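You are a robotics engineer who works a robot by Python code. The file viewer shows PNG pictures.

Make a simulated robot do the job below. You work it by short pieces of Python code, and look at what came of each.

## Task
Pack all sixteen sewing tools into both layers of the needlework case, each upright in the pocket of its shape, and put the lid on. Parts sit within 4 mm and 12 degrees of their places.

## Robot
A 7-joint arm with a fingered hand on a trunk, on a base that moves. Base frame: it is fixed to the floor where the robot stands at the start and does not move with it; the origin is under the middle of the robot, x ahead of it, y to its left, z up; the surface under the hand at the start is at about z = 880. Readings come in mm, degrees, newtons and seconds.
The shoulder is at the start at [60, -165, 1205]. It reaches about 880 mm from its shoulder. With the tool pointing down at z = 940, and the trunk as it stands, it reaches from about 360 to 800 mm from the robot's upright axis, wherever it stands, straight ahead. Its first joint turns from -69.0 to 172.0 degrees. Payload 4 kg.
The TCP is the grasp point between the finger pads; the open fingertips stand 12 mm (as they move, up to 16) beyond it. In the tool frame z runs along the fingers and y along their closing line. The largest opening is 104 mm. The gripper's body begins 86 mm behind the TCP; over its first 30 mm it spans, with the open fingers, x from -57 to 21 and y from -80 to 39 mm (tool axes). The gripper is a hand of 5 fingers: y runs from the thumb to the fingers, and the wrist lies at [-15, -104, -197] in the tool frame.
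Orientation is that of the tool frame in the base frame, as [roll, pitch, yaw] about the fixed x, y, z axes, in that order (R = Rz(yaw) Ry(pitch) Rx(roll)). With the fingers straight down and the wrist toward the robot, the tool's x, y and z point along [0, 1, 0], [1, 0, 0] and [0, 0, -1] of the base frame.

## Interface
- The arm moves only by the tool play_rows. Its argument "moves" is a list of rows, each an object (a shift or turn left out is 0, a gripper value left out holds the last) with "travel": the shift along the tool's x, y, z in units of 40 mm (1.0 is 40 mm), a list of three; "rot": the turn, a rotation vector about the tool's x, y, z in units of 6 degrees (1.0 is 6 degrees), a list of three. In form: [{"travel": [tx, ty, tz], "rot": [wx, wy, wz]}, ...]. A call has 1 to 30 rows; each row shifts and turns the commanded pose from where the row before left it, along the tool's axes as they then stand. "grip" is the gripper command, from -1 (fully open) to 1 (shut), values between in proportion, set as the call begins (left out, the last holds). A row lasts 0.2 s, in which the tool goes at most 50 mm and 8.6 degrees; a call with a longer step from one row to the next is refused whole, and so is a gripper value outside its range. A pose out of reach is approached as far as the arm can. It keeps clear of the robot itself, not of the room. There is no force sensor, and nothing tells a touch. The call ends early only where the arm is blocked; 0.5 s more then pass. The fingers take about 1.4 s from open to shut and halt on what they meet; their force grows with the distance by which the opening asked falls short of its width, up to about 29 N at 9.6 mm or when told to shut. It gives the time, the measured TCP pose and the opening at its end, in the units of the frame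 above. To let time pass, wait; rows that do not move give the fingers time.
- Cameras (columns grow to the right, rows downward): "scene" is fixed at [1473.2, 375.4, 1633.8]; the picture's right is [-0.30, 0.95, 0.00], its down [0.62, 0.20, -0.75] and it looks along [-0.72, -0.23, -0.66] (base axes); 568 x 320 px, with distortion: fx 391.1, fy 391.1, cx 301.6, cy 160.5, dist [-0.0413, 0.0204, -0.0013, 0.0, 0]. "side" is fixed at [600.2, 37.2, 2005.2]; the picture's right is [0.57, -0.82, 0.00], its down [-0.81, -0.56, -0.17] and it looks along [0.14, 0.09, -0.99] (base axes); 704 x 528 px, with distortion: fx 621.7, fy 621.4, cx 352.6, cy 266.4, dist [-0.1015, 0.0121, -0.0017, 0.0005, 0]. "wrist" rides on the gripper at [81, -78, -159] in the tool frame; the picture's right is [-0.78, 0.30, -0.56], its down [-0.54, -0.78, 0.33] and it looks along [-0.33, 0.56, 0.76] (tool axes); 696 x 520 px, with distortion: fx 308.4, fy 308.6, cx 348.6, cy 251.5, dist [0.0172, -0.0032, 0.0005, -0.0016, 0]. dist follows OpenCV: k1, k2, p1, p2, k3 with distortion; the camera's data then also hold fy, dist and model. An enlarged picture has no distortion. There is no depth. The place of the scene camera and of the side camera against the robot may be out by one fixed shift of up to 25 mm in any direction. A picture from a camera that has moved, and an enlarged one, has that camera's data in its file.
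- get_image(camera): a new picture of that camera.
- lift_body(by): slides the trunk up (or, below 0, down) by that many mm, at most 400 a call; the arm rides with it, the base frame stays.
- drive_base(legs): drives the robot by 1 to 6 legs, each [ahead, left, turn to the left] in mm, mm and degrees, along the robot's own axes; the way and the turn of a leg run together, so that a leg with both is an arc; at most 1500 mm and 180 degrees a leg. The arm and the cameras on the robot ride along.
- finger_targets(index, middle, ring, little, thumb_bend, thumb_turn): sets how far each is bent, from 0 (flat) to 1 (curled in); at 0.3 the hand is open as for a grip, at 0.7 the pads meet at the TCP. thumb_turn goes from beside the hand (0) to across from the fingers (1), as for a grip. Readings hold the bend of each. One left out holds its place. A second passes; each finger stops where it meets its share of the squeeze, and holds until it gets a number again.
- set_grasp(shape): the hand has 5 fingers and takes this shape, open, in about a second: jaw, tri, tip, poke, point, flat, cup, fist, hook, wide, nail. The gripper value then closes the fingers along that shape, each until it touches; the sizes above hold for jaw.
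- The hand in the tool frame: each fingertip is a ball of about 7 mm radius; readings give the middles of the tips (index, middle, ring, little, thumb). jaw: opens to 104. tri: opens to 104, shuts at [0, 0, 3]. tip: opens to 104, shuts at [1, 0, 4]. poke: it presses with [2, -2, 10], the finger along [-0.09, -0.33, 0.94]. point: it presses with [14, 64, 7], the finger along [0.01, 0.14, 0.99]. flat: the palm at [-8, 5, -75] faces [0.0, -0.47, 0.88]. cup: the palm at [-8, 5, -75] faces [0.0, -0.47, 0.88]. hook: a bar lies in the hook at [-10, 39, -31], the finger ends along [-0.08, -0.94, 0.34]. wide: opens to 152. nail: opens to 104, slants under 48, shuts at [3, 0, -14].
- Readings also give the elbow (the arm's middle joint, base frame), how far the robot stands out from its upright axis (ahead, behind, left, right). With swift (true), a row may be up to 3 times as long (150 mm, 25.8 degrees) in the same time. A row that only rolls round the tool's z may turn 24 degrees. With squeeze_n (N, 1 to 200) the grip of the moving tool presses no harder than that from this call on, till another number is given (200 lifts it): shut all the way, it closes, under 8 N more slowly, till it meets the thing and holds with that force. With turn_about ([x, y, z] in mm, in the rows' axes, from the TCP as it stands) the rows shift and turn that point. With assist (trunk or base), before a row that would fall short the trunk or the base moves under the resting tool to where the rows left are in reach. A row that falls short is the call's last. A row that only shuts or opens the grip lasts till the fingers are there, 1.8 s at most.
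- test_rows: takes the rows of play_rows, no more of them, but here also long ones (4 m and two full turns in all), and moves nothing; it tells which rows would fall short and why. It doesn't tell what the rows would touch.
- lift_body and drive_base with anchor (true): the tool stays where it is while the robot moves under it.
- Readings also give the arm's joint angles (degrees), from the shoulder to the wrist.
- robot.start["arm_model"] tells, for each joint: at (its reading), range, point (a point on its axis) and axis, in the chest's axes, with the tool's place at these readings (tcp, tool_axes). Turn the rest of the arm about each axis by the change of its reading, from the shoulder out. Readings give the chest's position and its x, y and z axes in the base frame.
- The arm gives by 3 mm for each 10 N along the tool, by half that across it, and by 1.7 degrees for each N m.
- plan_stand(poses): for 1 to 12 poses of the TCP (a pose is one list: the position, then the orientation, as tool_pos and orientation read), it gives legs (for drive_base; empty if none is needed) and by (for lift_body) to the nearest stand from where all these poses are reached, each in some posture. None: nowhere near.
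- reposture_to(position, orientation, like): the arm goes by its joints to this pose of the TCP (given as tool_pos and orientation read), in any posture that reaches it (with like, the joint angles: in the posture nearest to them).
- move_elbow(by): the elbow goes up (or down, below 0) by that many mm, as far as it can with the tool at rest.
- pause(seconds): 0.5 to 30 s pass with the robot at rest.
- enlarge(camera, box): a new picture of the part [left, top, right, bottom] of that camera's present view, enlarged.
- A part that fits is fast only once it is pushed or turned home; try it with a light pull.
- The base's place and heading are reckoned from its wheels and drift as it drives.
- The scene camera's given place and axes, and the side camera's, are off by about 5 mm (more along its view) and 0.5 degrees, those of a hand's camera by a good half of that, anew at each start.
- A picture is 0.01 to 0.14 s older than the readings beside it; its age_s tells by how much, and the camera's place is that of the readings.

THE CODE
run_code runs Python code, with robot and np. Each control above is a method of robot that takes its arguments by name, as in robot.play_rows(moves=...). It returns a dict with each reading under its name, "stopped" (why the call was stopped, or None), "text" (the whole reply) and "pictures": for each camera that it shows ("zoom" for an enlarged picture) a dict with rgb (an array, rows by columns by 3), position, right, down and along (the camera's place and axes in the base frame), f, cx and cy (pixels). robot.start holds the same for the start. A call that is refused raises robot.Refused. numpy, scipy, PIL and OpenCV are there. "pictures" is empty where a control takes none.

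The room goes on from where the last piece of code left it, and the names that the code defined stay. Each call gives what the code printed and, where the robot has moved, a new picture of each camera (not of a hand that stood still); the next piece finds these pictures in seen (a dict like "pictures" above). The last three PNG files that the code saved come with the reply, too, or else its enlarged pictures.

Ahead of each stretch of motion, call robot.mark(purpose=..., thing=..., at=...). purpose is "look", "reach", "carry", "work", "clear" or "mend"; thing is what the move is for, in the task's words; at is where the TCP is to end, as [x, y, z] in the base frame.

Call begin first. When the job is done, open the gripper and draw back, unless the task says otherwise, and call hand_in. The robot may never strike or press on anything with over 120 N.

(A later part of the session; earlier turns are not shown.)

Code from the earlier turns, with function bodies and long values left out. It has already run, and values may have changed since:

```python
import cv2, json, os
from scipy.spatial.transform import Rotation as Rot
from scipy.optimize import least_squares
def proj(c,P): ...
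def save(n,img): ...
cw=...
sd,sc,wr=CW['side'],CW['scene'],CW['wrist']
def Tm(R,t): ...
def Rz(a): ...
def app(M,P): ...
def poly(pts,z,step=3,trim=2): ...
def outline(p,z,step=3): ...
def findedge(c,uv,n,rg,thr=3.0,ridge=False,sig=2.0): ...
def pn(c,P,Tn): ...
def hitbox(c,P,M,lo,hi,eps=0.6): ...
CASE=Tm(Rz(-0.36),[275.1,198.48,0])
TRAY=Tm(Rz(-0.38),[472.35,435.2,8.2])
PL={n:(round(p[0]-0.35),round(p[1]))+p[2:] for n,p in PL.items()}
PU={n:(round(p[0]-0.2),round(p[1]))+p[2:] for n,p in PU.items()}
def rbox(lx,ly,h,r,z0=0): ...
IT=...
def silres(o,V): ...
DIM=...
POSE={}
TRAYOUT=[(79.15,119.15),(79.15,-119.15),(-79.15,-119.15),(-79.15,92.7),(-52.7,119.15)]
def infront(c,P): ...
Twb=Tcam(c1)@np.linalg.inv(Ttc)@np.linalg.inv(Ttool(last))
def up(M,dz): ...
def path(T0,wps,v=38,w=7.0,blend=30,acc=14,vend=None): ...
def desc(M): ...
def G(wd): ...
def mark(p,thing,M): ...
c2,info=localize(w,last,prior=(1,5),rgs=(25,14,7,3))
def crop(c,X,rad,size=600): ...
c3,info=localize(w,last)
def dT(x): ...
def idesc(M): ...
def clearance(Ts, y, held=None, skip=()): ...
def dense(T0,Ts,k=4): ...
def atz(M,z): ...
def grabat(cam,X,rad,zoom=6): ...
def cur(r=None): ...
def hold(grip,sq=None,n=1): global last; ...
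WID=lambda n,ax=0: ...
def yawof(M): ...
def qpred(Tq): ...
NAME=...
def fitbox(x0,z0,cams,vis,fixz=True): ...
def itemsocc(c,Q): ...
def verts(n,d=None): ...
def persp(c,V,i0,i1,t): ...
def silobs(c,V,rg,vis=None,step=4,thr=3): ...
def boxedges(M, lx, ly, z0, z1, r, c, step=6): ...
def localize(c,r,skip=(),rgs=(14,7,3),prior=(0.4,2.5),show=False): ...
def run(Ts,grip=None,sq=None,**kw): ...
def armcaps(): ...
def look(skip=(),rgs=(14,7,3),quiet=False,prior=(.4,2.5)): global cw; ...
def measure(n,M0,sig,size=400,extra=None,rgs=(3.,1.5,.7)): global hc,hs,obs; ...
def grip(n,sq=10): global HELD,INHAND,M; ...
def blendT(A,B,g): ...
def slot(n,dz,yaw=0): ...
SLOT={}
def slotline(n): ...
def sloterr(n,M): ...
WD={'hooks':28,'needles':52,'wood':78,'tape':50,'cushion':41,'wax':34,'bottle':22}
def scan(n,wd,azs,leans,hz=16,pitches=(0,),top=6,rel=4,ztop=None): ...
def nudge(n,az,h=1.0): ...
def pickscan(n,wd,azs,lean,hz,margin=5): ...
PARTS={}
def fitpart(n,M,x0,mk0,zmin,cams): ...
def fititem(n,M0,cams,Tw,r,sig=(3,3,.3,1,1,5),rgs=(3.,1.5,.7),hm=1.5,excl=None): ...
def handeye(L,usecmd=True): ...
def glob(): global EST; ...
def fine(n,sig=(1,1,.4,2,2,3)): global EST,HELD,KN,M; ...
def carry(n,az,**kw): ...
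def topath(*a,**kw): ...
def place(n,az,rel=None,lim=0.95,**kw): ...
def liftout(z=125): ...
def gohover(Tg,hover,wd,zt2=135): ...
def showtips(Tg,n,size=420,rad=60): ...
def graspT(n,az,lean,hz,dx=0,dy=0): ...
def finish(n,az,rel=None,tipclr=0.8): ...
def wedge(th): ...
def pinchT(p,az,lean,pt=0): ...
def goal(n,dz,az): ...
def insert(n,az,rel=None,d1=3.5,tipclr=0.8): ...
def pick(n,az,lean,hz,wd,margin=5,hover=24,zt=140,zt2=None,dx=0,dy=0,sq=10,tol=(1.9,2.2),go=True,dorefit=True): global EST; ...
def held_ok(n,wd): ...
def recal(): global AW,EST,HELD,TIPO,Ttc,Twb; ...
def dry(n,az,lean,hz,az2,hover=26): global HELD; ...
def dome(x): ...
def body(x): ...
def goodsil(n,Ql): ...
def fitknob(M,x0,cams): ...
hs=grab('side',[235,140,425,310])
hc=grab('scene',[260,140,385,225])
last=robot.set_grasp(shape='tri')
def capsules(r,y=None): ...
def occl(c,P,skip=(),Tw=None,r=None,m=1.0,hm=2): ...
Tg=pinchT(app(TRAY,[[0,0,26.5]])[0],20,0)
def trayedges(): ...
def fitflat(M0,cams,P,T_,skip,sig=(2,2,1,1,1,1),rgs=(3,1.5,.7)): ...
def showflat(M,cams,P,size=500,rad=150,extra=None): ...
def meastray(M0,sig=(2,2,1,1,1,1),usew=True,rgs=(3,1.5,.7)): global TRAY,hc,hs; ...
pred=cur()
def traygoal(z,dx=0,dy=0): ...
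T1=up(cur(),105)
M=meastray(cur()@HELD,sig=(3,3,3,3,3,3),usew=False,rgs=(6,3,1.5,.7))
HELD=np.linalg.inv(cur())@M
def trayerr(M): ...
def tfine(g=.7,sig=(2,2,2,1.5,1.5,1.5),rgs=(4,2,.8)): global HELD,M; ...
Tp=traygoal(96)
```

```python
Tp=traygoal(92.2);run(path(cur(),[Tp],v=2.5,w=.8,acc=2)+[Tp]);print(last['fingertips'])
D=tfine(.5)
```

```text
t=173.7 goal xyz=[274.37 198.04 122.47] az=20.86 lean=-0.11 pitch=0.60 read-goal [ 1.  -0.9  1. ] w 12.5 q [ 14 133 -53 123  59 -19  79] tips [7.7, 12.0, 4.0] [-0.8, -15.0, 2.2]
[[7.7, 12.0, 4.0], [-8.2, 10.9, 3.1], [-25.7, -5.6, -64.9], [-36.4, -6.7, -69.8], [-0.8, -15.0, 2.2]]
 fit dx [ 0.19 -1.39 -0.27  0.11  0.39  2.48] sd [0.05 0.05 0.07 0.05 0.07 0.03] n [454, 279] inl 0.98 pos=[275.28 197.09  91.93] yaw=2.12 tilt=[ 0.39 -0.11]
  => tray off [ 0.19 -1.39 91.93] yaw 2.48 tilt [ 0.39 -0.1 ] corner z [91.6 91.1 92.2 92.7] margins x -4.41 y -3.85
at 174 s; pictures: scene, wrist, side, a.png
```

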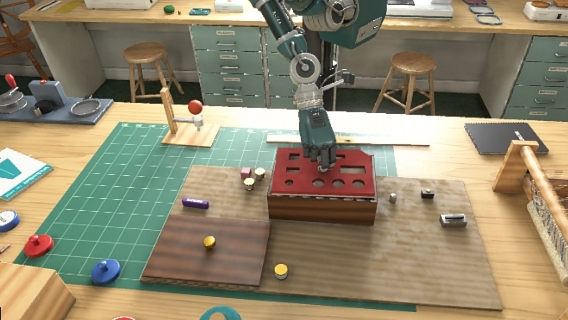

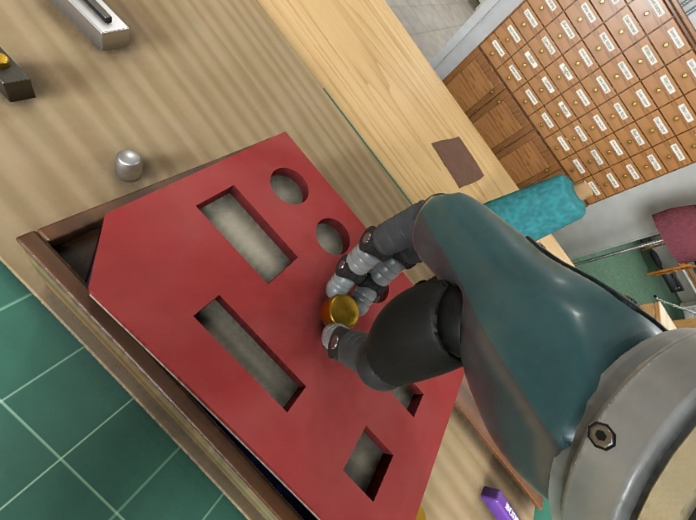

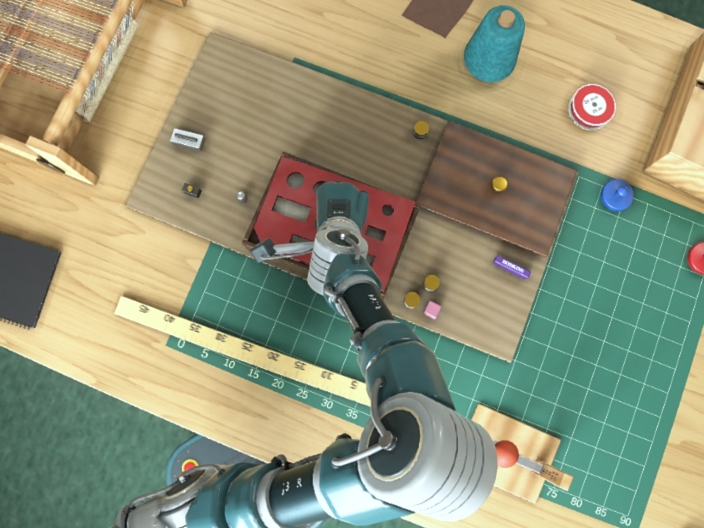

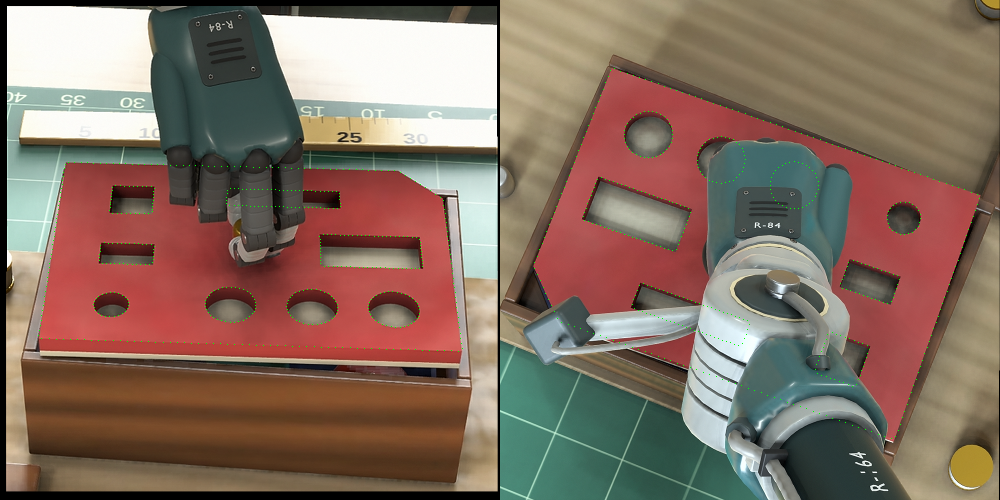

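```python
HELD=HELD@Tm(Rz(-1.24),[0,0,0])
def tiltgoal(z,dx,dy,sx,sy):
    R=Rot.from_rotvec([sy,sx,0]).as_matrix();return CASE@Tm(R,[dx,dy,z])@np.linalg.inv(HELD)
SX,SY=0.049,0.032
print(app(np.linalg.inv(CASE)@tiltgoal(91.7,-5,5,SX,SY)@HELD,[[79.15,119.15,0],[79.15,-119.15,0],[-79.15,-119.15,0],[-79.15,119.15,0]]))
T1=traygoal(93,-5,5);T2=tiltgoal(91.8,-5,5,SX,SY)
run(path(cur(),[T1,T2],v=3,w=1,acc=2,blend=1)+[T2]);print(last['fingertips'])
def tlook(sig=(2,2,2,1.5,1.5,2),rgs=(5,2,.8)):
    global M
    M=meastray(cur()@HELD,sig=sig,usew=False,rgs=rgs);return trayerr(M)
D=tlook()
```

```text
[[  74.15  124.15   91.63]
 [  73.96 -114.03   84.01]
 [ -84.15 -114.15   91.77]
 [ -83.96  124.03   99.39]]
t=175.5 goal xyz=[270.6  202.86 122.21] az=19.62 lean=-2.56 pitch=-1.09 read-goal [ 0.7 -0.7  3.7] w 12.5 q [ 11 134 -52 122  65 -16  78] tips [7.7, 12.0, 4.0] [-0.8, -15.0, 2.2]
[[7.7, 12.0, 4.0], [-8.2, 10.9, 3.1], [-25.7, -5.6, -64.9], [-36.4, -6.7, -69.8], [-0.8, -15.0, 2.2]]
 fit dx [-0.61  0.36  0.69 -0.17 -0.43  1.2 ] sd [0.05 0.05 0.07 0.05 0.07 0.03] n [458, 254] inl 0.98 pos=[269.56 203.85  92.53] yaw=0.87 tilt=[ 2.37 -1.68]
  => tray off [-5.57  5.34 92.53] yaw 1.23 tilt [ 2.38 -1.67] corner z [92.9 85.7 92.2 99.3] margins x -7.06 y -6.11
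at 176 s; pictures: scene, wrist, side, a.png
```

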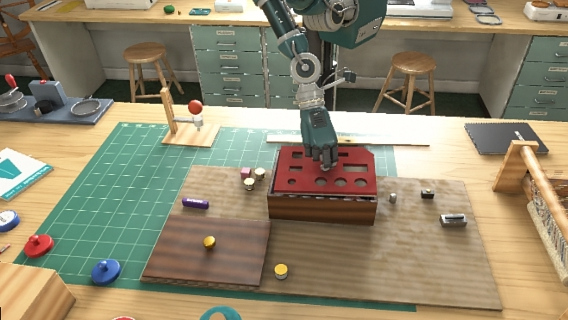

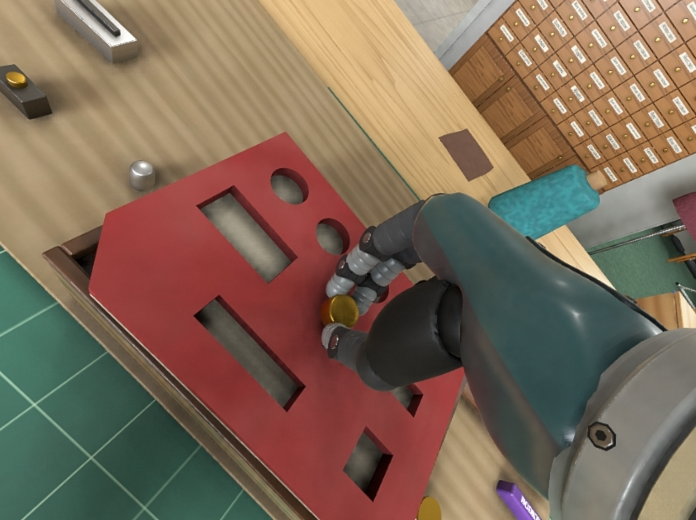

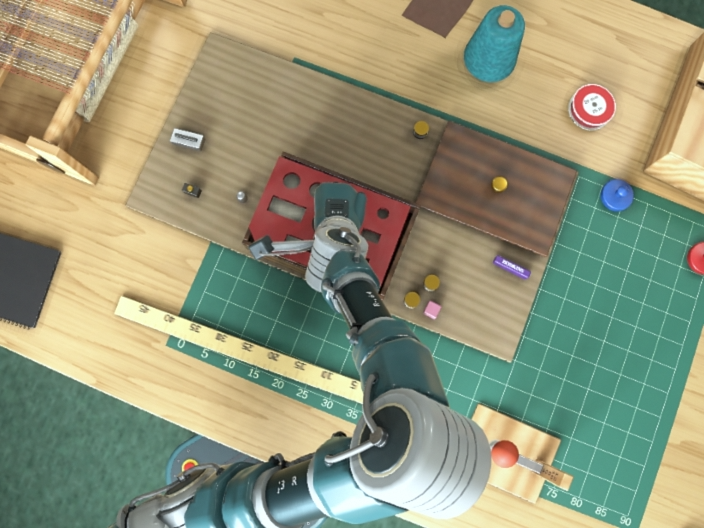

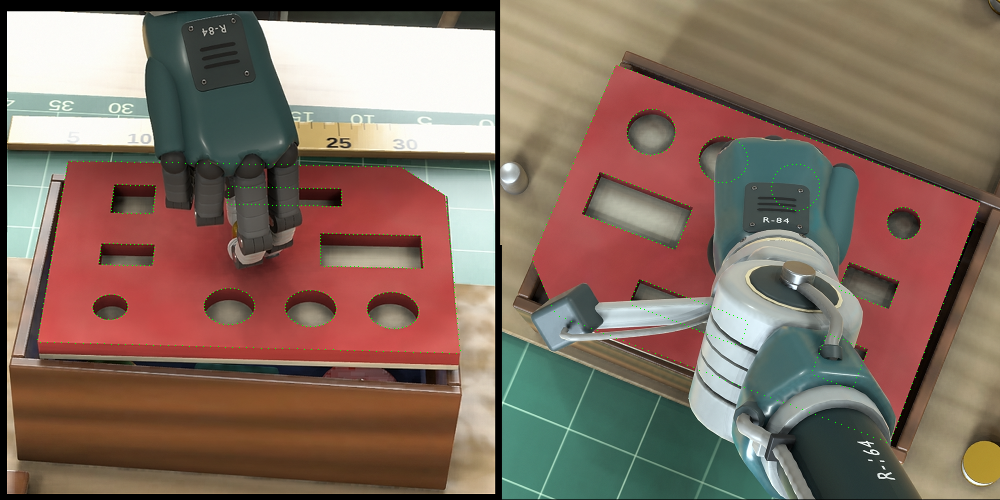

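```python
HELD=HELD@Tm(Rz(0.7),[0,0,0])
T2=tiltgoal(90.8,1.1,-0.9,SX,SY)
run(path(cur(),[T2],v=2,w=1,acc=1.5)+[T2]);print(last['fingertips'])
D=tlook()
```

```text
t=177.0 goal xyz=[276.66 196.93 121.21] az=18.92 lean=-2.53 pitch=-1.12 read-goal [ 0.1 -1.1  3.9] w 12.1 q [ 11 135 -52 121  66 -15  77] tips [7.7, 12.0, 4.0] [-0.1, -15.2, 2.3]
[[7.7, 12.0, 4.0], [-8.8, 11.3, 4.4], [-25.7, -5.6, -64.9], [-36.4, -6.7, -69.8], [-0.1, -15.2, 2.3]]
 fit dx [-1.49  1.45  0.85  0.94  0.31 -0.08] sd [0.05 0.05 0.07 0.05 0.07 0.04] n [452, 250] inl 0.97 pos=[274.75 199.    91.77] yaw=-0.38 tilt=[ 3.09 -2.79]
  => tray off [-0.35  0.52 91.77] yaw -0.02 tilt [ 3.11 -2.77] corner z [ 93.2  81.7  90.3 101.8] margins x 0.26 y 0.44
at 177 s; pictures: scene, wrist, side, a.png
```

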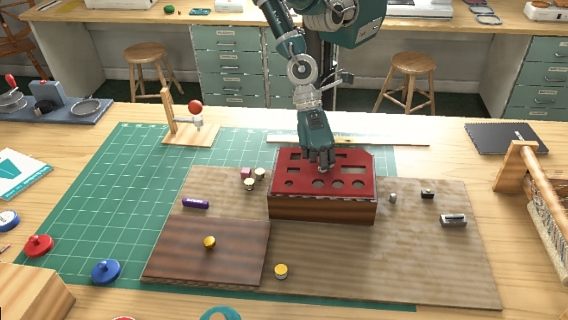

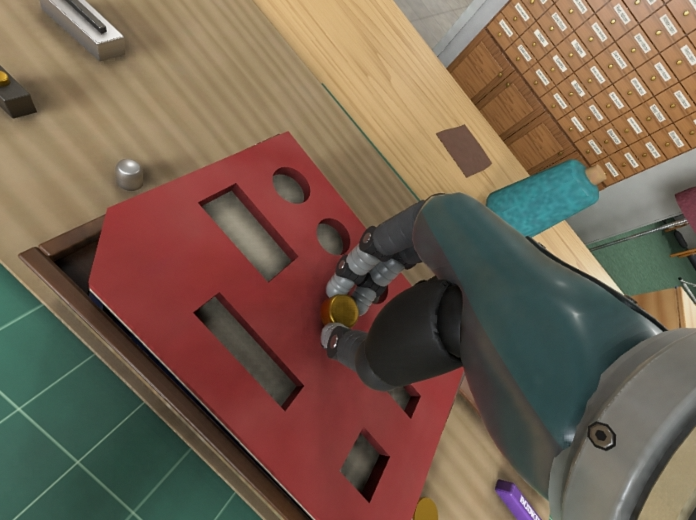

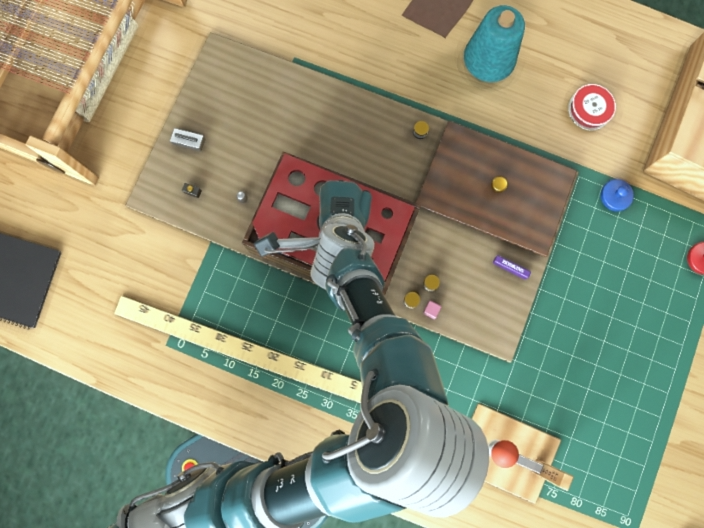

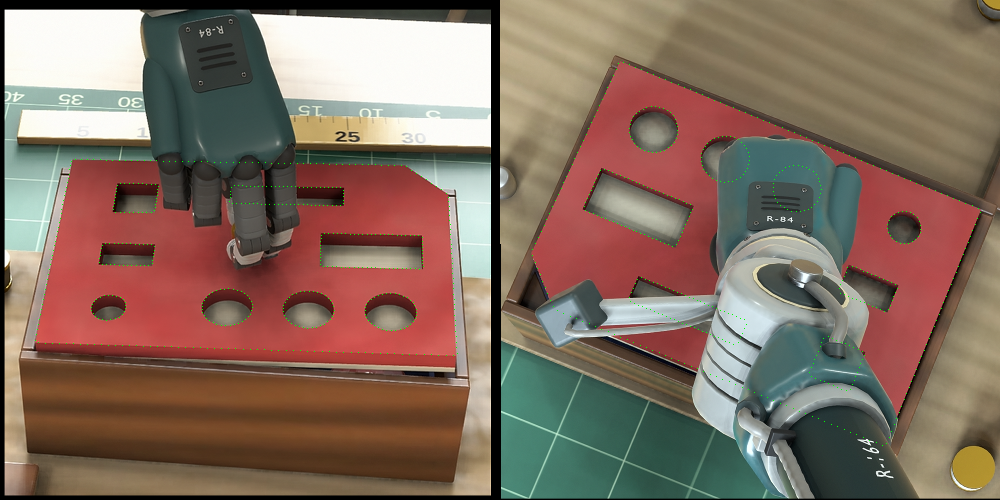

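```python
T2=tiltgoal(88.5,1.0,-0.8,SX*.6,SY*.6);T3=tiltgoal(85,0.9,-0.7,0.004,0.0)
run(path(cur(),[T2,T3],v=2,w=.7,acc=1.5,blend=1));print(last['fingertips'])
D=tlook()
```

```text
t=178.4 goal xyz=[275.1  198.11 115.4 ] az=18.92 lean=0.05 pitch=0.71 read-goal [ 1.1 -1.2  2.4] w 12.0 q [ 15 131 -53 123  58 -23  81] tips [7.7, 12.0, 4.0] [-0.1, -15.2, 2.3]
[[7.7, 12.0, 4.0], [-8.8, 11.3, 4.4], [-25.7, -5.6, -64.9], [-36.4, -6.7, -69.8], [-0.1, -15.2, 2.3]]
 fit dx [-0.6   1.06  0.55  1.24  1.01 -0.16] sd [0.05 0.05 0.07 0.05 0.07 0.03] n [457, 283] inl 0.96 pos=[275.4  198.84  85.55] yaw=-0.51 tilt=[ 1.23 -1.25]
  => tray off [ 0.3   0.36 85.55] yaw -0.15 tilt [ 1.24 -1.24] corner z [86.4 81.3 84.7 89.8] margins x 0.20 y 0.31
at 178 s; pictures: scene, wrist, side, a.png
```

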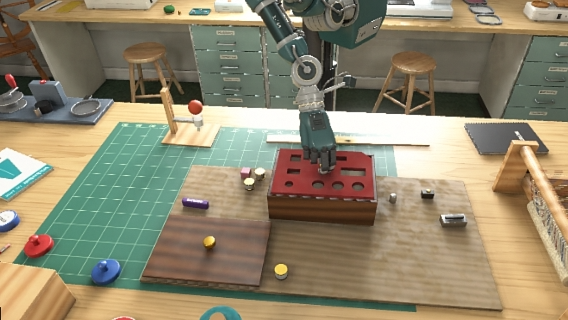

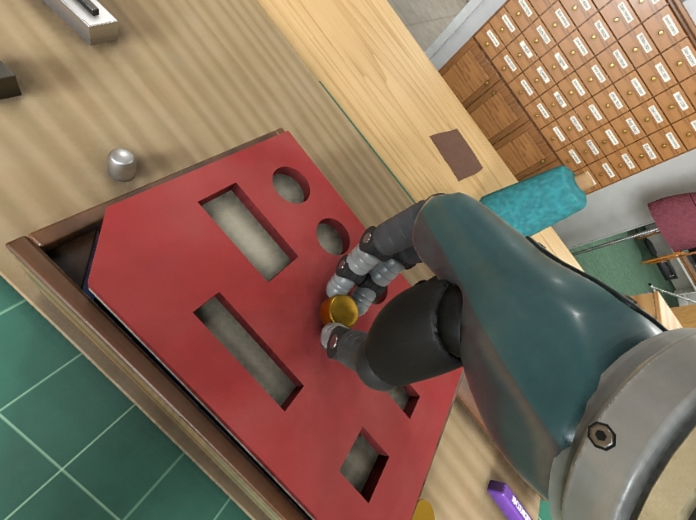

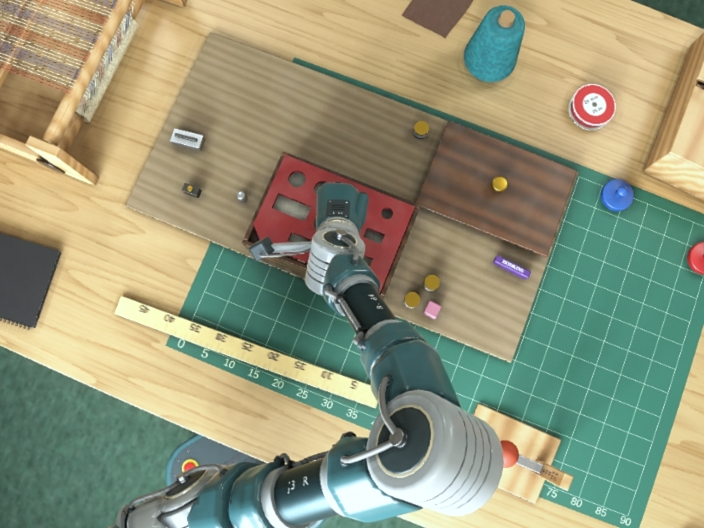

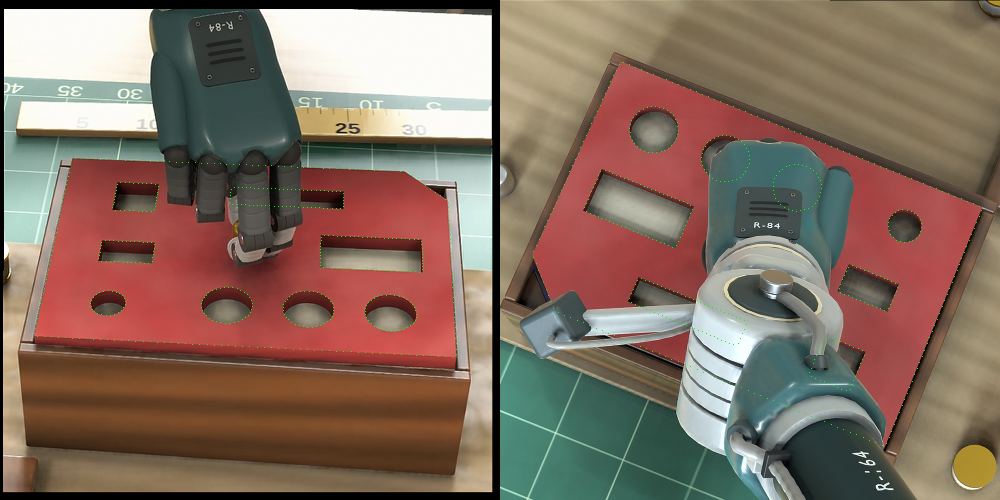

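```python
HELD=np.linalg.inv(cur())@M
run(path(cur(),[traygoal(76,.1,0)],v=3,w=.8,acc=2));D=tlook()
if D[2,3]<77.6 and np.degrees(np.linalg.norm(D[:2,2]))<1.6:
    run(path(cur(),[traygoal(47.2,.1,0)],v=7,acc=3,vend=1.5));D=tlook();print(last['fingertips'])
```

```text
t=179.8 goal xyz=[274.26 198.4  105.85] az=19.11 lean=1.63 pitch=1.46 read-goal [1.4 0.1 1.8] w 12.0 q [ 18 128 -54 124  51 -28  84] tips [7.7, 12.0, 4.0] [-0.1, -15.2, 2.3]
 fit dx [-0.52  0.01 -0.59 -0.23 -0.51 -0.35] sd [0.05 0.05 0.07 0.05 0.07 0.03] n [457, 287] inl 0.97 pos=[274.68 198.49  75.41] yaw=-0.71 tilt=[-0.51  0.23]
  => tray off [-0.42  0.01 75.41] yaw -0.35 tilt [-0.51  0.23] corner z [75.6 76.6 75.2 74.2] margins x -0.30 y 0.37
t=181.7 goal xyz=[274.26 198.4   77.05] az=19.11 lean=1.63 pitch=1.46 read-goal [ 1.6 -0.3  1.9] w 12.0 q [ 20 123 -57 124  45 -30  87] tips [7.7, 12.0, 4.0] [-0.1, -15.2, 2.3]
 fit dx [-0.7   0.48  1.01 -0.02  0.01 -0.28] sd [0.05 0.05 0.08 0.06 0.1  0.03] n [336, 291] inl 0.96 pos=[274.51 198.97  48.21] yaw=-0.64 tilt=[0.01 0.02]
  => tray off [-0.6   0.48 48.21] yaw -0.28 tilt [0.01 0.02] corner z [48.2 48.2 48.3 48.2] margins x -0.32 y -0.01
[[7.7, 12.0, 4.0], [-8.8, 11.3, 4.4], [-25.7, -5.6, -64.9], [-36.4, -6.7, -69.8], [-0.1, -15.2, 2.3]]
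at 182 s; pictures: scene, wrist, side, a.png
```

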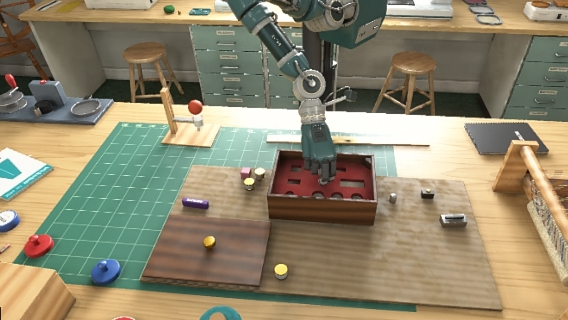

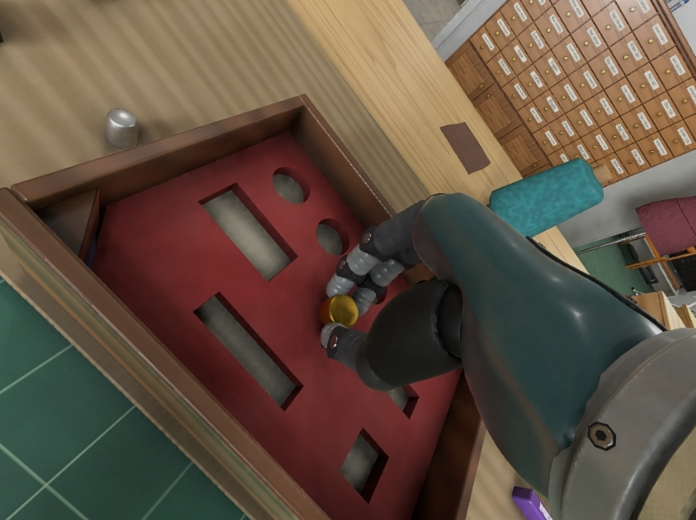

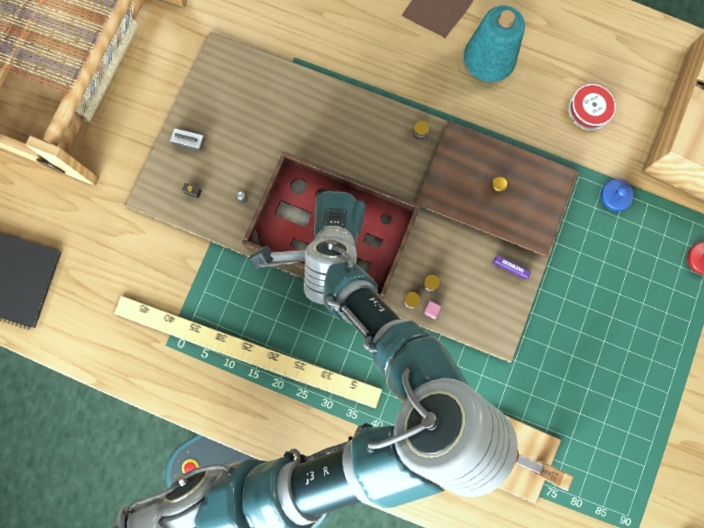

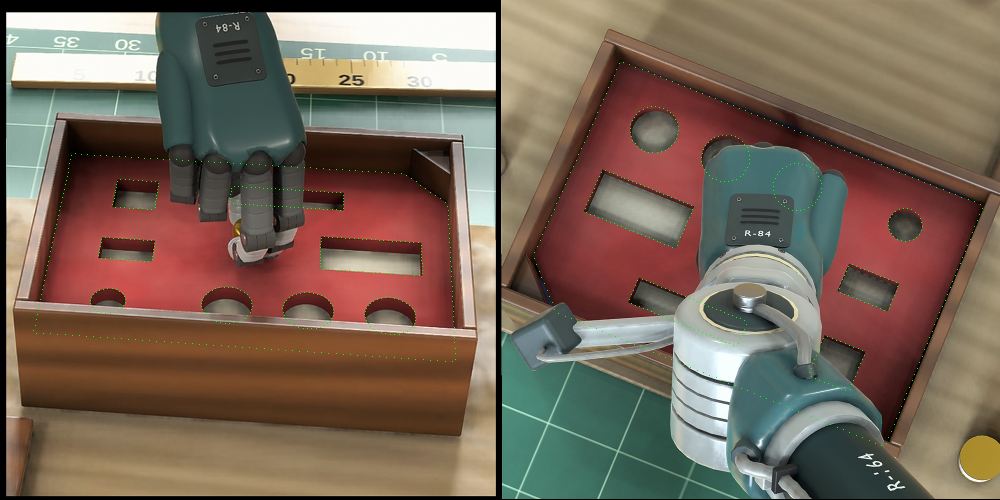

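```python
mark('clear',NAME['tray'],atz(cur(),140));hold(G(34));INHAND=None
LOW={n:POSE.pop(n) for n in PL}
liftout(128)
M=meastray(TRAY,usew=False,rgs=(2,1,.7));D=trayerr(M);TRAY=Tm(Rz(yawof(M)),M[:3,3])
look()
SLOT.update(spA='sp3',spB='sp2',spC='sp1')
WD.update(spA=27,spB=27,spC=27,thimble=18,silver=26,black=16,bodkins=14,pink=24)
keep=dict(POSE);UP=['spA','spB','spC','thimble','silver','black','bodkins','pink']
for n in UP: POSE[n]=slot(n,-10)
SHAPE='tip'
for n in UP:
    print(n)
    if IT[n][0]=='c': scan(n,WD[n],range(-60,121,15),[-15,0,15],hz=17.5,top=3,rel=3.5)
    else:
        scan(n,WD[n],[0],[-15,0,15],hz=15 if n in('silver','black') else 17,top=2,rel=3.5);scan(n,DIM[n][1],[90],[-15,0,15],hz=15 if n in('silver','black') else 17,top=2,rel=3.5)
POSE.update(keep)
```

```text
t=183.2 None w 35.0 tips [8.6, 23.8, 4.2] [0.4, -25.4, 2.4]
t=184.6 goal xyz=[274.26 198.4  128.  ] az=19.11 lean=1.63 pitch=1.46 read-goal [ 0.9 -2.   1.4] w 35.0 q [ 16 133 -52 124  57 -24  82] tips [8.6, 23.8, 4.2] [0.4, -25.4, 2.4]
 fit dx [ 0.03 -0.01 -0.01  0.    0.01  0.01] sd [0.05 0.05 0.08 0.06 0.1  0.04] n [351, 230] inl 0.96 pos=[274.53 198.96  48.19] yaw=-0.63 tilt=[0.02 0.01]
  => tray off [-0.57  0.47 48.19] yaw -0.27 tilt [0.02 0.01] corner z [48.1 48.2 48.2 48.2] margins x -0.28 y 0.00
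 look n=598 inl=0.83 med=0.39px sd=[0.11 0.15 0.07] xyz=[274.83 196.14 128.45] az=19.17 lean=1.73 pitch=1.63 shift [ 0.57 -2.26  0.45]
spA
(0.2, -60, -15, 0, {'tray': 0.2, 'spB': 6.3, 'trayknob': 9.1, 'wall': 10.3, 'black': 19.3}) [ 29  98 -46 113  54 -89 143] 0.1
(0.2, -60, 0, 0, {'tray': 0.2, 'spB': 5.0, 'wall': 5.6, 'trayknob': 13.0}) [   8   87  -14  102   55 -106  124] 0.1
(0.2, -60, 15, 0, {'tray': 0.2, 'wall': 0.3, 'spB': 2.8, 'trayknob': 14.1}) [-42 109  18  90  81 -96 119] 0.2
spB
(0.2, -60, -15, 0, {'tray': 0.2, 'spA': 4.6, 'spC': 6.3, 'wall': 10.1, 'silver': 12.4, 'trayknob': 13.2}) [  24   87  -34  110   49 -100  140] 0.2
(0.2, -60, 0, 0, {'tray': 0.2, 'spC': 5.0, 'wall': 5.4, 'spA': 6.8, 'silver': 14.7}) [  39   78  -41   99   51 -113  123] 0.1
(0.2, -45, -15, 0, {'tray': 0.2, 'wall': 2.9, 'silver': 7.1, 'spA': 11.3, 'spC': 12.6, 'trayknob': 14.7}) [ 24  96 -40 114  50 -84 133] 0.0
spC
(0.2, -45, -15, 0, {'tray': 0.2, 'wall': 2.7, 'silver': 7.2, 'spB': 11.3}) [ 20  82 -26 111  42 -97 127] 0.1
(0.2, 45, 0, 0, {'tray': 0.2, 'wall': 2.3, 'silver': 7.7, 'spB': 12.1}) [-23 134 -34 104  72   8  62] 0.1
(0.2, 60, -15, 0, {'tray': 0.2, 'wall': 0.5, 'spB': 4.2, 'silver': 15.4}) [-38 136 -38  87  55  46  80] 0.0
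thimble
(0.2, -60, -15, 0, {'tray': 0.2, 'wall': 1.7, 'black': 13.5}) [ 34 110 -60 114  56 -75 141] 0.1
(0.2, -60, 0, 0, {'tray': 0.2, 'wall': 4.1, 'black': 16.3}) [ 15 106 -39 104  68 -84 127] 0.1
(0.2, -45, -15, 0, {'tray': 0.2, 'wall': 1.8, 'black': 8.6}) [ 35 115 -65 116  52 -61 132] 0.0
silver
(-2.3, 0, -15, 0, {'tray': -2.3, 'spC': 1.6, 'bodkins': 11.6, 'trayknob': 12.9, 'spB': 16.5}) [ 24 111 -52 123  45 -43 109] 0.0
(-2.3, 0, 0, 0, {'tray': -2.3, 'spC': 0.4, 'bodkins': 14.0, 'spB': 19.9}) [ 11 105 -32 121  51 -63  97] 0.1
(-3.1, 90, 0, 0, {'wall': -3.1, 'tray': -2.3, 'trayknob': 10.0}) [-30 136 -39  97  44  43  53] 0.1
(-3.1, 90, 15, 0, {'wall': -3.1, 'tray': -2.3, 'trayknob': 9.3}) [ -8 126 -41 109  29  17  50] 0.0
black
(-2.3, 0, -15, 0, {'tray': -2.3, 'thimble': 1.3, 'wall': 3.2, 'pink': 5.4}) [ 37 126 -80 118  45 -18 100] 0.0
(-2.3, 0, 0, 0, {'tray': -2.3, 'thimble': 2.3, 'pink': 5.4, 'wall': 15.9}) [ 26 125 -67 121  47 -34  97] 0.0
(-2.3, 90, -15, 0, {'tray': -2.3, 'wall': 1.2, 'thimble': 16.7, 'trayknob': 19.7}) [-26 123 -52  76  27  70  64] 0.0
(-2.3, 90, 0, 0, {'tray': -2.3, 'wall': 1.2, 'trayknob': 19.8}) [-13 127 -60  90  31  54  50] 0.2
bodkins
(-7.6, 0, 0, 0, {'wall': -7.6, 'tray': -0.3, 'trayknob': 4.7, 'silver': 14.9}) [ 24 116 -52 132  46 -56 105] 0.1
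(-7.7, 0, -15, 0, {'wall': -7.7, 'tray': -0.3, 'trayknob': 2.4, 'silver': 18.1}) [ 37 120 -70 132  37 -38 114] 0.0
(-0.3, 90, -15, 0, {'tray': -0.3, 'trayknob': 13.5, 'silver': 15.1}) [-28 134 -46  95  36  57  62] 0.0
(-0.3, 90, 0, 0, {'tray': -0.3, 'wall': 17.9}) [-14 134 -51 107  36  38  50] 0.0
pink
(-7.1, 0, -15, 0, {'wall': -7.1, 'tray': -0.3, 'black': 4.0}) [ 44 131 -86 128  37 -22 105] 0.1
(-7.1, 0, 0, 0, {'wall': -7.1, 'tray': -0.3, 'black': 4.1}) [ 32 128 -73 131  41 -38 102] 0.0
(-0.3, 90, -15, 0, {'tray': -0.3, 'wall': 3.2, 'black': 16.0}) [-19 127 -59  89  28  64  59] 0.0
(-0.3, 90, 0, 0, {'tray': -0.3, 'wall': 3.2}) [ -4 130 -67 101  29  48  47] 0.1
at 185 s; pictures: scene, wrist, side, a.png
```

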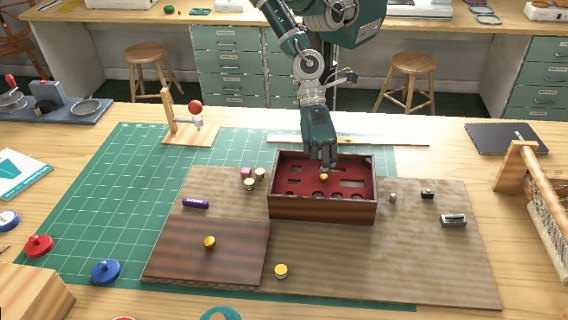

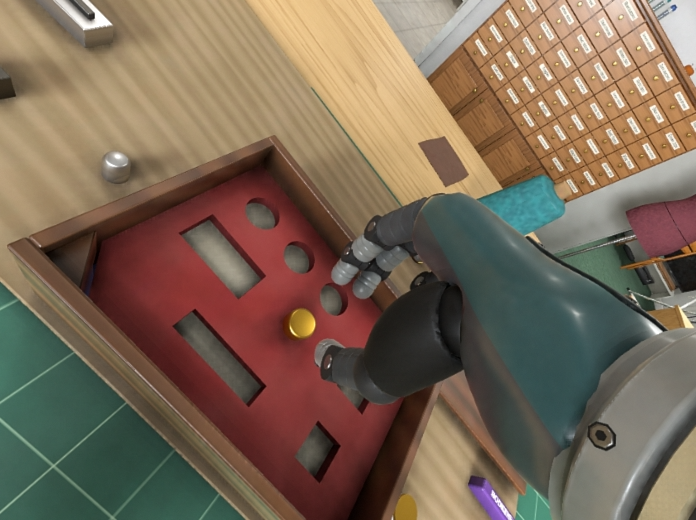

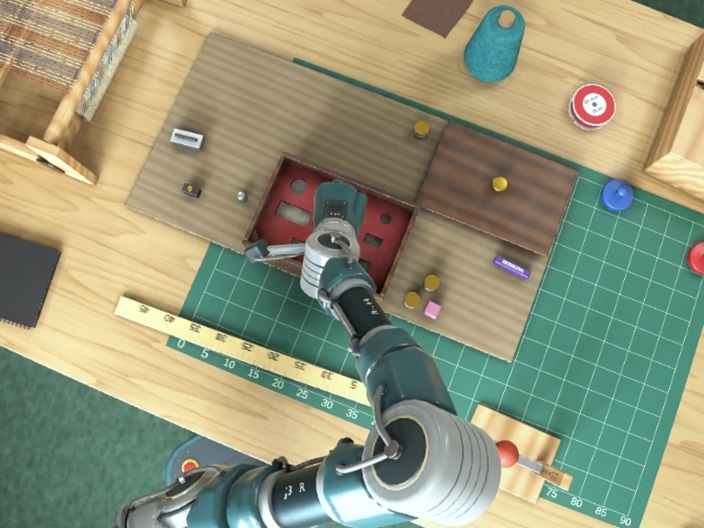

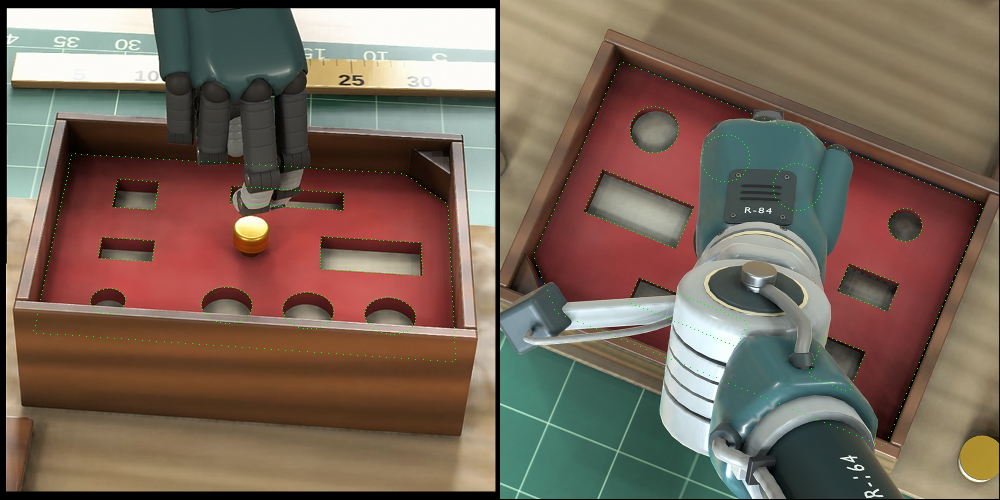

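```python
def scanU(n,wd,azs,leans,pitches=(0,),top=4,rel=3):
    res=[];p=slot(n,8.8)[:3,3]
    for az in azs:
        for lean in leans:
            for pt in pitches:
                Tq=pinchT(p,az,lean,pt);cl=clearance([up(Tq,z) for z in (0,4,8,16,25,35)],wd/2+7+rel,None,(n,));cl.pop('tray',None)
                res.append((min(list(cl.values())+[12])-.04*abs(lean)-.2*abs(pt),az,lean,pt,cl,Tq))
    res.sort(key=lambda a:-a[0]);print(n)
    for r_ in res[:top]:print('  ',r_[1:5])
keep=dict(POSE)
scanU('silver',26,[0],[-15,-8,0],top=2);POSE['silver']=slot('silver',-10)
scanU('black',16,[0],[-15,-8,0],top=2);POSE['black']=slot('black',-10)
scanU('thimble',18,range(-70,121,10),[-15,0,10,20],top=5);POSE['thimble']=slot('thimble',-10)
scanU('spC',27,range(-70,121,10),[-15,0,10,20],top=5);POSE['spC']=slot('spC',-10)
scanU('spB',27,range(-70,121,10),[-15,0,10,20],top=5);POSE['spB']=slot('spB',-10)
scanU('spA',27,range(-70,121,10),[-15,0,10,20],top=5);POSE['spA']=slot('spA',-10)
scanU('pink',24,[0,90],[-20,-10,0],pitches=(-4,0),top=3);POSE['pink']=slot('pink',-10)
scanU('bodkins',68,[90],[-20,-15,-10],top=3)
POSE.update(keep);save('a.png',np.zeros((8,8,3),np.uint8))
```

```text
silver
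   (0, 0, 0, {})
   (0, -8, 0, {})
black
   (0, 0, 0, {'wall': 18.1})
   (0, -8, 0, {'wall': 11.4})
thimble
   (60, 20, 0, {'wall': 8.1, 'black': 12.5})
   (50, 20, 0, {'wall': 7.9, 'black': 8.5})
   (60, 10, 0, {'wall': 6.4, 'black': 16.0})
   (50, 10, 0, {'wall': 6.1, 'black': 11.8})
   (60, 0, 0, {'wall': 4.7, 'black': 18.0})
spC
   (-50, -15, 0, {'wall': 3.8, 'silver': 9.6})
   (120, 20, 0, {'wall': 3.0, 'silver': 9.0})
   (120, 10, 0, {'wall': 1.7, 'silver': 11.4})
   (40, 10, 0, {'wall': 1.1, 'silver': 5.8})
   (50, 0, 0, {'wall': 0.7, 'silver': 10.3})
spB
   (120, 10, 0, {'spC': 7.6, 'silver': 9.7, 'wall': 11.9})
   (120, 0, 0, {'spC': 6.8, 'wall': 8.7, 'silver': 11.7})
   (120, 20, 0, {'silver': 7.6, 'spC': 8.0, 'wall': 13.2})
   (-60, -15, 0, {'spC': 7.0, 'wall': 10.1, 'silver': 12.9, 'trayknob': 13.8})
   (-60, 0, 0, {'wall': 5.4, 'spC': 5.7, 'silver': 15.2})
spA
   (120, 0, 0, {'spB': 6.8, 'wall': 8.9, 'trayknob': 9.3})
   (50, 10, 0, {'wall': 7.0, 'spB': 7.2, 'trayknob': 15.0})
   (120, 10, 0, {'trayknob': 7.0, 'spB': 7.6, 'wall': 12.1})
   (-60, -15, 0, {'spB': 7.0, 'trayknob': 9.6, 'wall': 10.3, 'black': 19.7})
   (-60, 0, 0, {'wall': 5.7, 'spB': 5.7, 'trayknob': 13.4})
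pink
   (90, 0, -4, {'wall': 6.6})
   (90, -10, -4, {'wall': 6.7, 'black': 19.9})
   (90, -20, -4, {'wall': 6.4, 'black': 12.6})
bodkins
   (90, -10, 0, {'trayknob': 17.8, 'silver': 19.3})
   (90, -15, 0, {'trayknob': 14.7, 'silver': 16.2})
   (90, -20, 0, {'trayknob': 11.8, 'silver': 12.8})
at 185 s; pictures: a.png
```

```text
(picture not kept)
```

```python
mark('reach',NAME['silver'],graspT('silver',6.6,-5,14))
last=robot.set_grasp(shape='tip');SHAPE='tip'
# steel tool: add its top bar as an extra outline
def fitbar():
    x0=np.array([46,6,23.5,1.]);x=x0.copy();M=POSE['silver'];mk=lambda x:app(M,rbox(x[1],x[0],x[2]-18.5,x[3],18.5))
    for rg in (6,3,2.5):
        obs=[silobs(c,mk(x),rg,lambda c,Q,uv,nn:app(np.linalg.inv(M),Q)[:,2]>21,step=2) for c in (sd,sc,c2,c3)]
        res=least_squares(lambda x:np.concatenate([silres(o,mk(x)) for o in obs]+[(x-x0)*.3]),x,loss='cauchy',f_scale=.5);x=res.x
    print('bar',x.round(2),np.mean(np.abs(res.fun)<1).round(2));PARTS['silver']=(rbox(x[1],x[0],x[2]-18.5,x[3],18.5),21)
fitbar()
def gohover(Tg,hover,wd,zt2=135):
    glob();Ts=path(cur(),[atz(Tg,zt2),up(Tg,hover)],v=38,blend=45,acc=14);cl=clearance(dense(cur(),Ts),max(wd,last['gripper_width']*.6)/2+7.3);print(' way',cl)
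    if min(list(cl.values())+[9])<1: raise RuntimeError('way not clear')
    run(Ts,grip=G(wd))
a0=yawof(POSE['silver'])
gohover(graspT('silver',a0,-5,13.8),22,36)
pick('silver',a0,-5,13.8,26,go=False,dorefit=False)
```

```text
bar [44.65  6.13 24.77  1.12] 0.96
 way {'silver': 18.0}
t=189.3 goal xyz=[340.91 517.34  47.31] az=6.56 lean=-5.00 pitch=-0.00 read-goal [-1.2 -0.5 -0.3] w 36.8 q [-60 140  23  85  73 -41 104] tips [-0.2, 25.0, 3.8] [-0.2, -26.1, 3.1]
 look n=177 inl=0.87 med=0.28px sd=[0.27 0.49 0.26] xyz=[340.84 517.07  47.6 ] az=6.95 lean=-4.98 pitch=-0.13 shift [-0.06 -0.27  0.29]
 clearance {}
t=190.4 goal xyz=[340.91 517.34  25.31] az=6.56 lean=-5.00 pitch=-0.00 read-goal [ 1.1 -0.4  0.6] w 36.8 q [-63 140  23  84  71 -40 107] tips [-0.2, 25.0, 3.8] [-0.2, -26.1, 3.1]
 look n=117 inl=0.95 med=0.17px sd=[0.21 0.77 0.51] xyz=[341.93 518.2   25.63] az=6.44 lean=-5.07 pitch=0.09 shift [1.03 0.85 0.32]
 off in tool [ 0.75  1.12 -0.25]
t=192.0 None w 22.0 tips [-0.1, 15.5, 3.3] [-0.2, -19.9, 2.9]
 look n=56 inl=0.98 med=0.11px sd=[0.55 0.2  0.43] xyz=[341.71 518.26  25.28] az=6.46 lean=-5.07 pitch=0.07 shift [-0.23  0.06 -0.34]
 fit silver dx [-0.51  0.06  0.39  0.19 -0.6   0.47] sd [0.1  0.1  0.19 0.54 0.41 0.26] n [159, 62, 32] inl 0.81
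   pos=[339.93 517.69   8.59] yaw=7.03 tilt=[-0.57 -0.26]
at 192 s; pictures: scene, wrist, side, a.png
```

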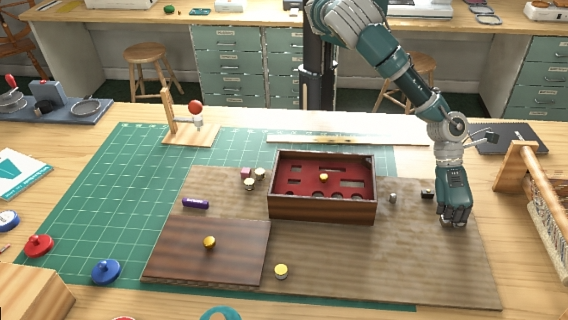

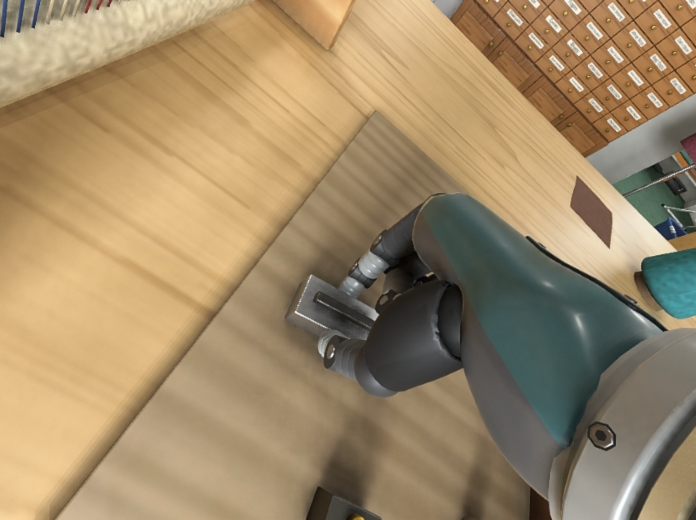

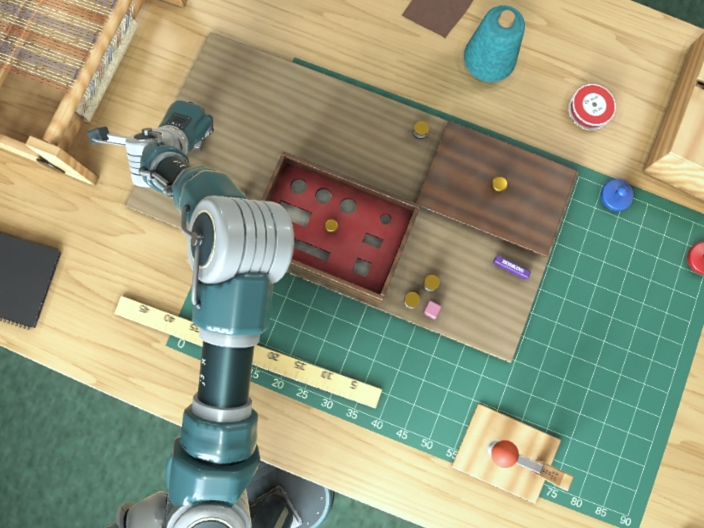

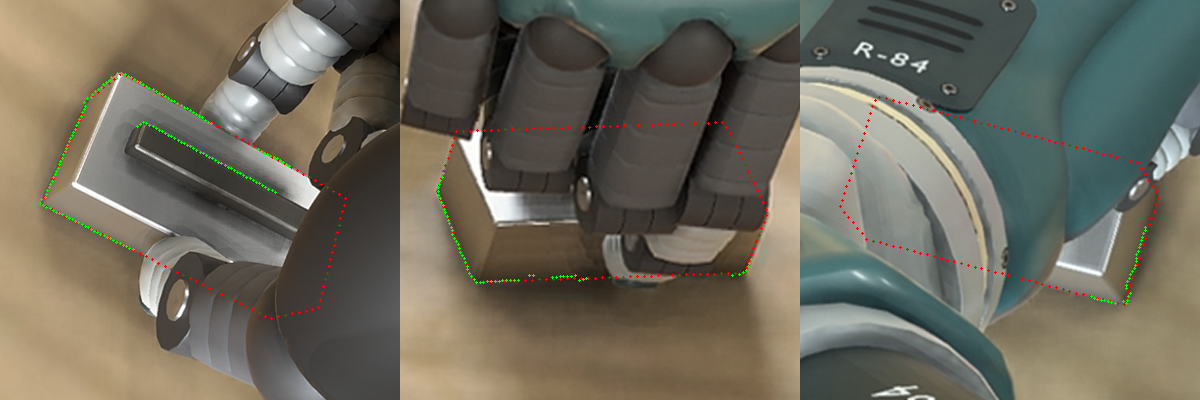

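```python
if held_ok('silver',26): place('silver',0,rel=33,zt=135)
```

```text
carry 16 {'tray': 5.0, 'wall': 18.9} release {'tray': -2.6} (array([ 12, 111, -36, 123,  54, -55, 102]), np.float64(0.0))
t=195.6 goal xyz=[275.34 271.35  83.92] az=-1.19 lean=-4.88 pitch=-0.53 read-goal [-0.2 -1.  -0.2] w 22.2 q [  8 114 -33 123  54 -53 104] tips [-0.1, 15.5, 3.3] [0.0, -18.7, 3.2]
 look n=300 inl=0.69 med=0.47px sd=[0.12 0.23 0.11] xyz=[274.83 269.36  83.82] az=-1.01 lean=-4.89 pitch=-0.66 shift [-0.51 -1.99 -0.1 ]
 fit silver dx [ 0.81  0.3  -0.69  0.1   0.64 -0.7 ] sd [0.07 0.09 0.1  0.32 0.48 0.25] n [158, 136, 0] inl 0.90
   pos=[273.43 269.3   66.46] yaw=-1.14 tilt=[ 0.76 -0.13]
  => silver off=[ 0.12 -1.67] dz=4.22 yaw=-0.51 tilt=[ 0.8 -0.1] worst=1.78
t=196.6 goal xyz=[274.5  271.08  81.22] az=-0.49 lean=-4.77 pitch=0.10 read-goal [-0.5 -0.2  0.2] w 22.2 q [  8 113 -33 123  51 -53 105] tips [-0.1, 15.5, 3.3] [0.0, -18.7, 3.2]
 look n=283 inl=0.86 med=0.46px sd=[0.12 0.2  0.12] xyz=[275.11 271.39  80.83] az=-0.59 lean=-4.97 pitch=0.31 shift [ 0.61  0.31 -0.39]
 fit silver dx [-0.14  0.03  0.25 -0.03  0.08 -0.04] sd [0.07 0.09 0.1  0.32 0.45 0.25] n [158, 139, 0] inl 0.90
   pos=[273.83 271.37  63.69] yaw=-0.77 tilt=[-0.13 -0.17]
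  => silver off=[0.5 0.4] dz=1.45 yaw=-0.14 tilt=[-0.1 -0.2] worst=0.57
t=197.7 goal xyz=[274.64 271.05  75.88] az=-0.45 lean=-4.80 pitch=0.19 read-goal [2.  1.3 0.6] w 22.3 q [  8 112 -33 123  51 -54 106] tips [-0.1, 15.5, 3.3] [-1.1, -19.0, 2.7]
 look n=262 inl=0.82 med=0.58px sd=[0.14 0.27 0.13] xyz=[275.37 272.11  76.54] az=-0.62 lean=-4.90 pitch=0.31 shift [0.72 1.06 0.66]
 fit silver dx [ 0.25 -0.22 -0.26  1.46 -0.88  0.91] sd [0.17 0.11 0.31 0.74 0.69 0.42] n [94, 60, 0] inl 0.95
   pos=[274.57 272.23  59.15] yaw=0.09 tilt=[-1.02 -1.55]
  => silver off=[1.23 1.27] dz=-3.10 yaw=0.72 tilt=[-1.  -1.6] worst=1.60
NOT IN
at 198 s; pictures: scene, wrist, side, a.png
```

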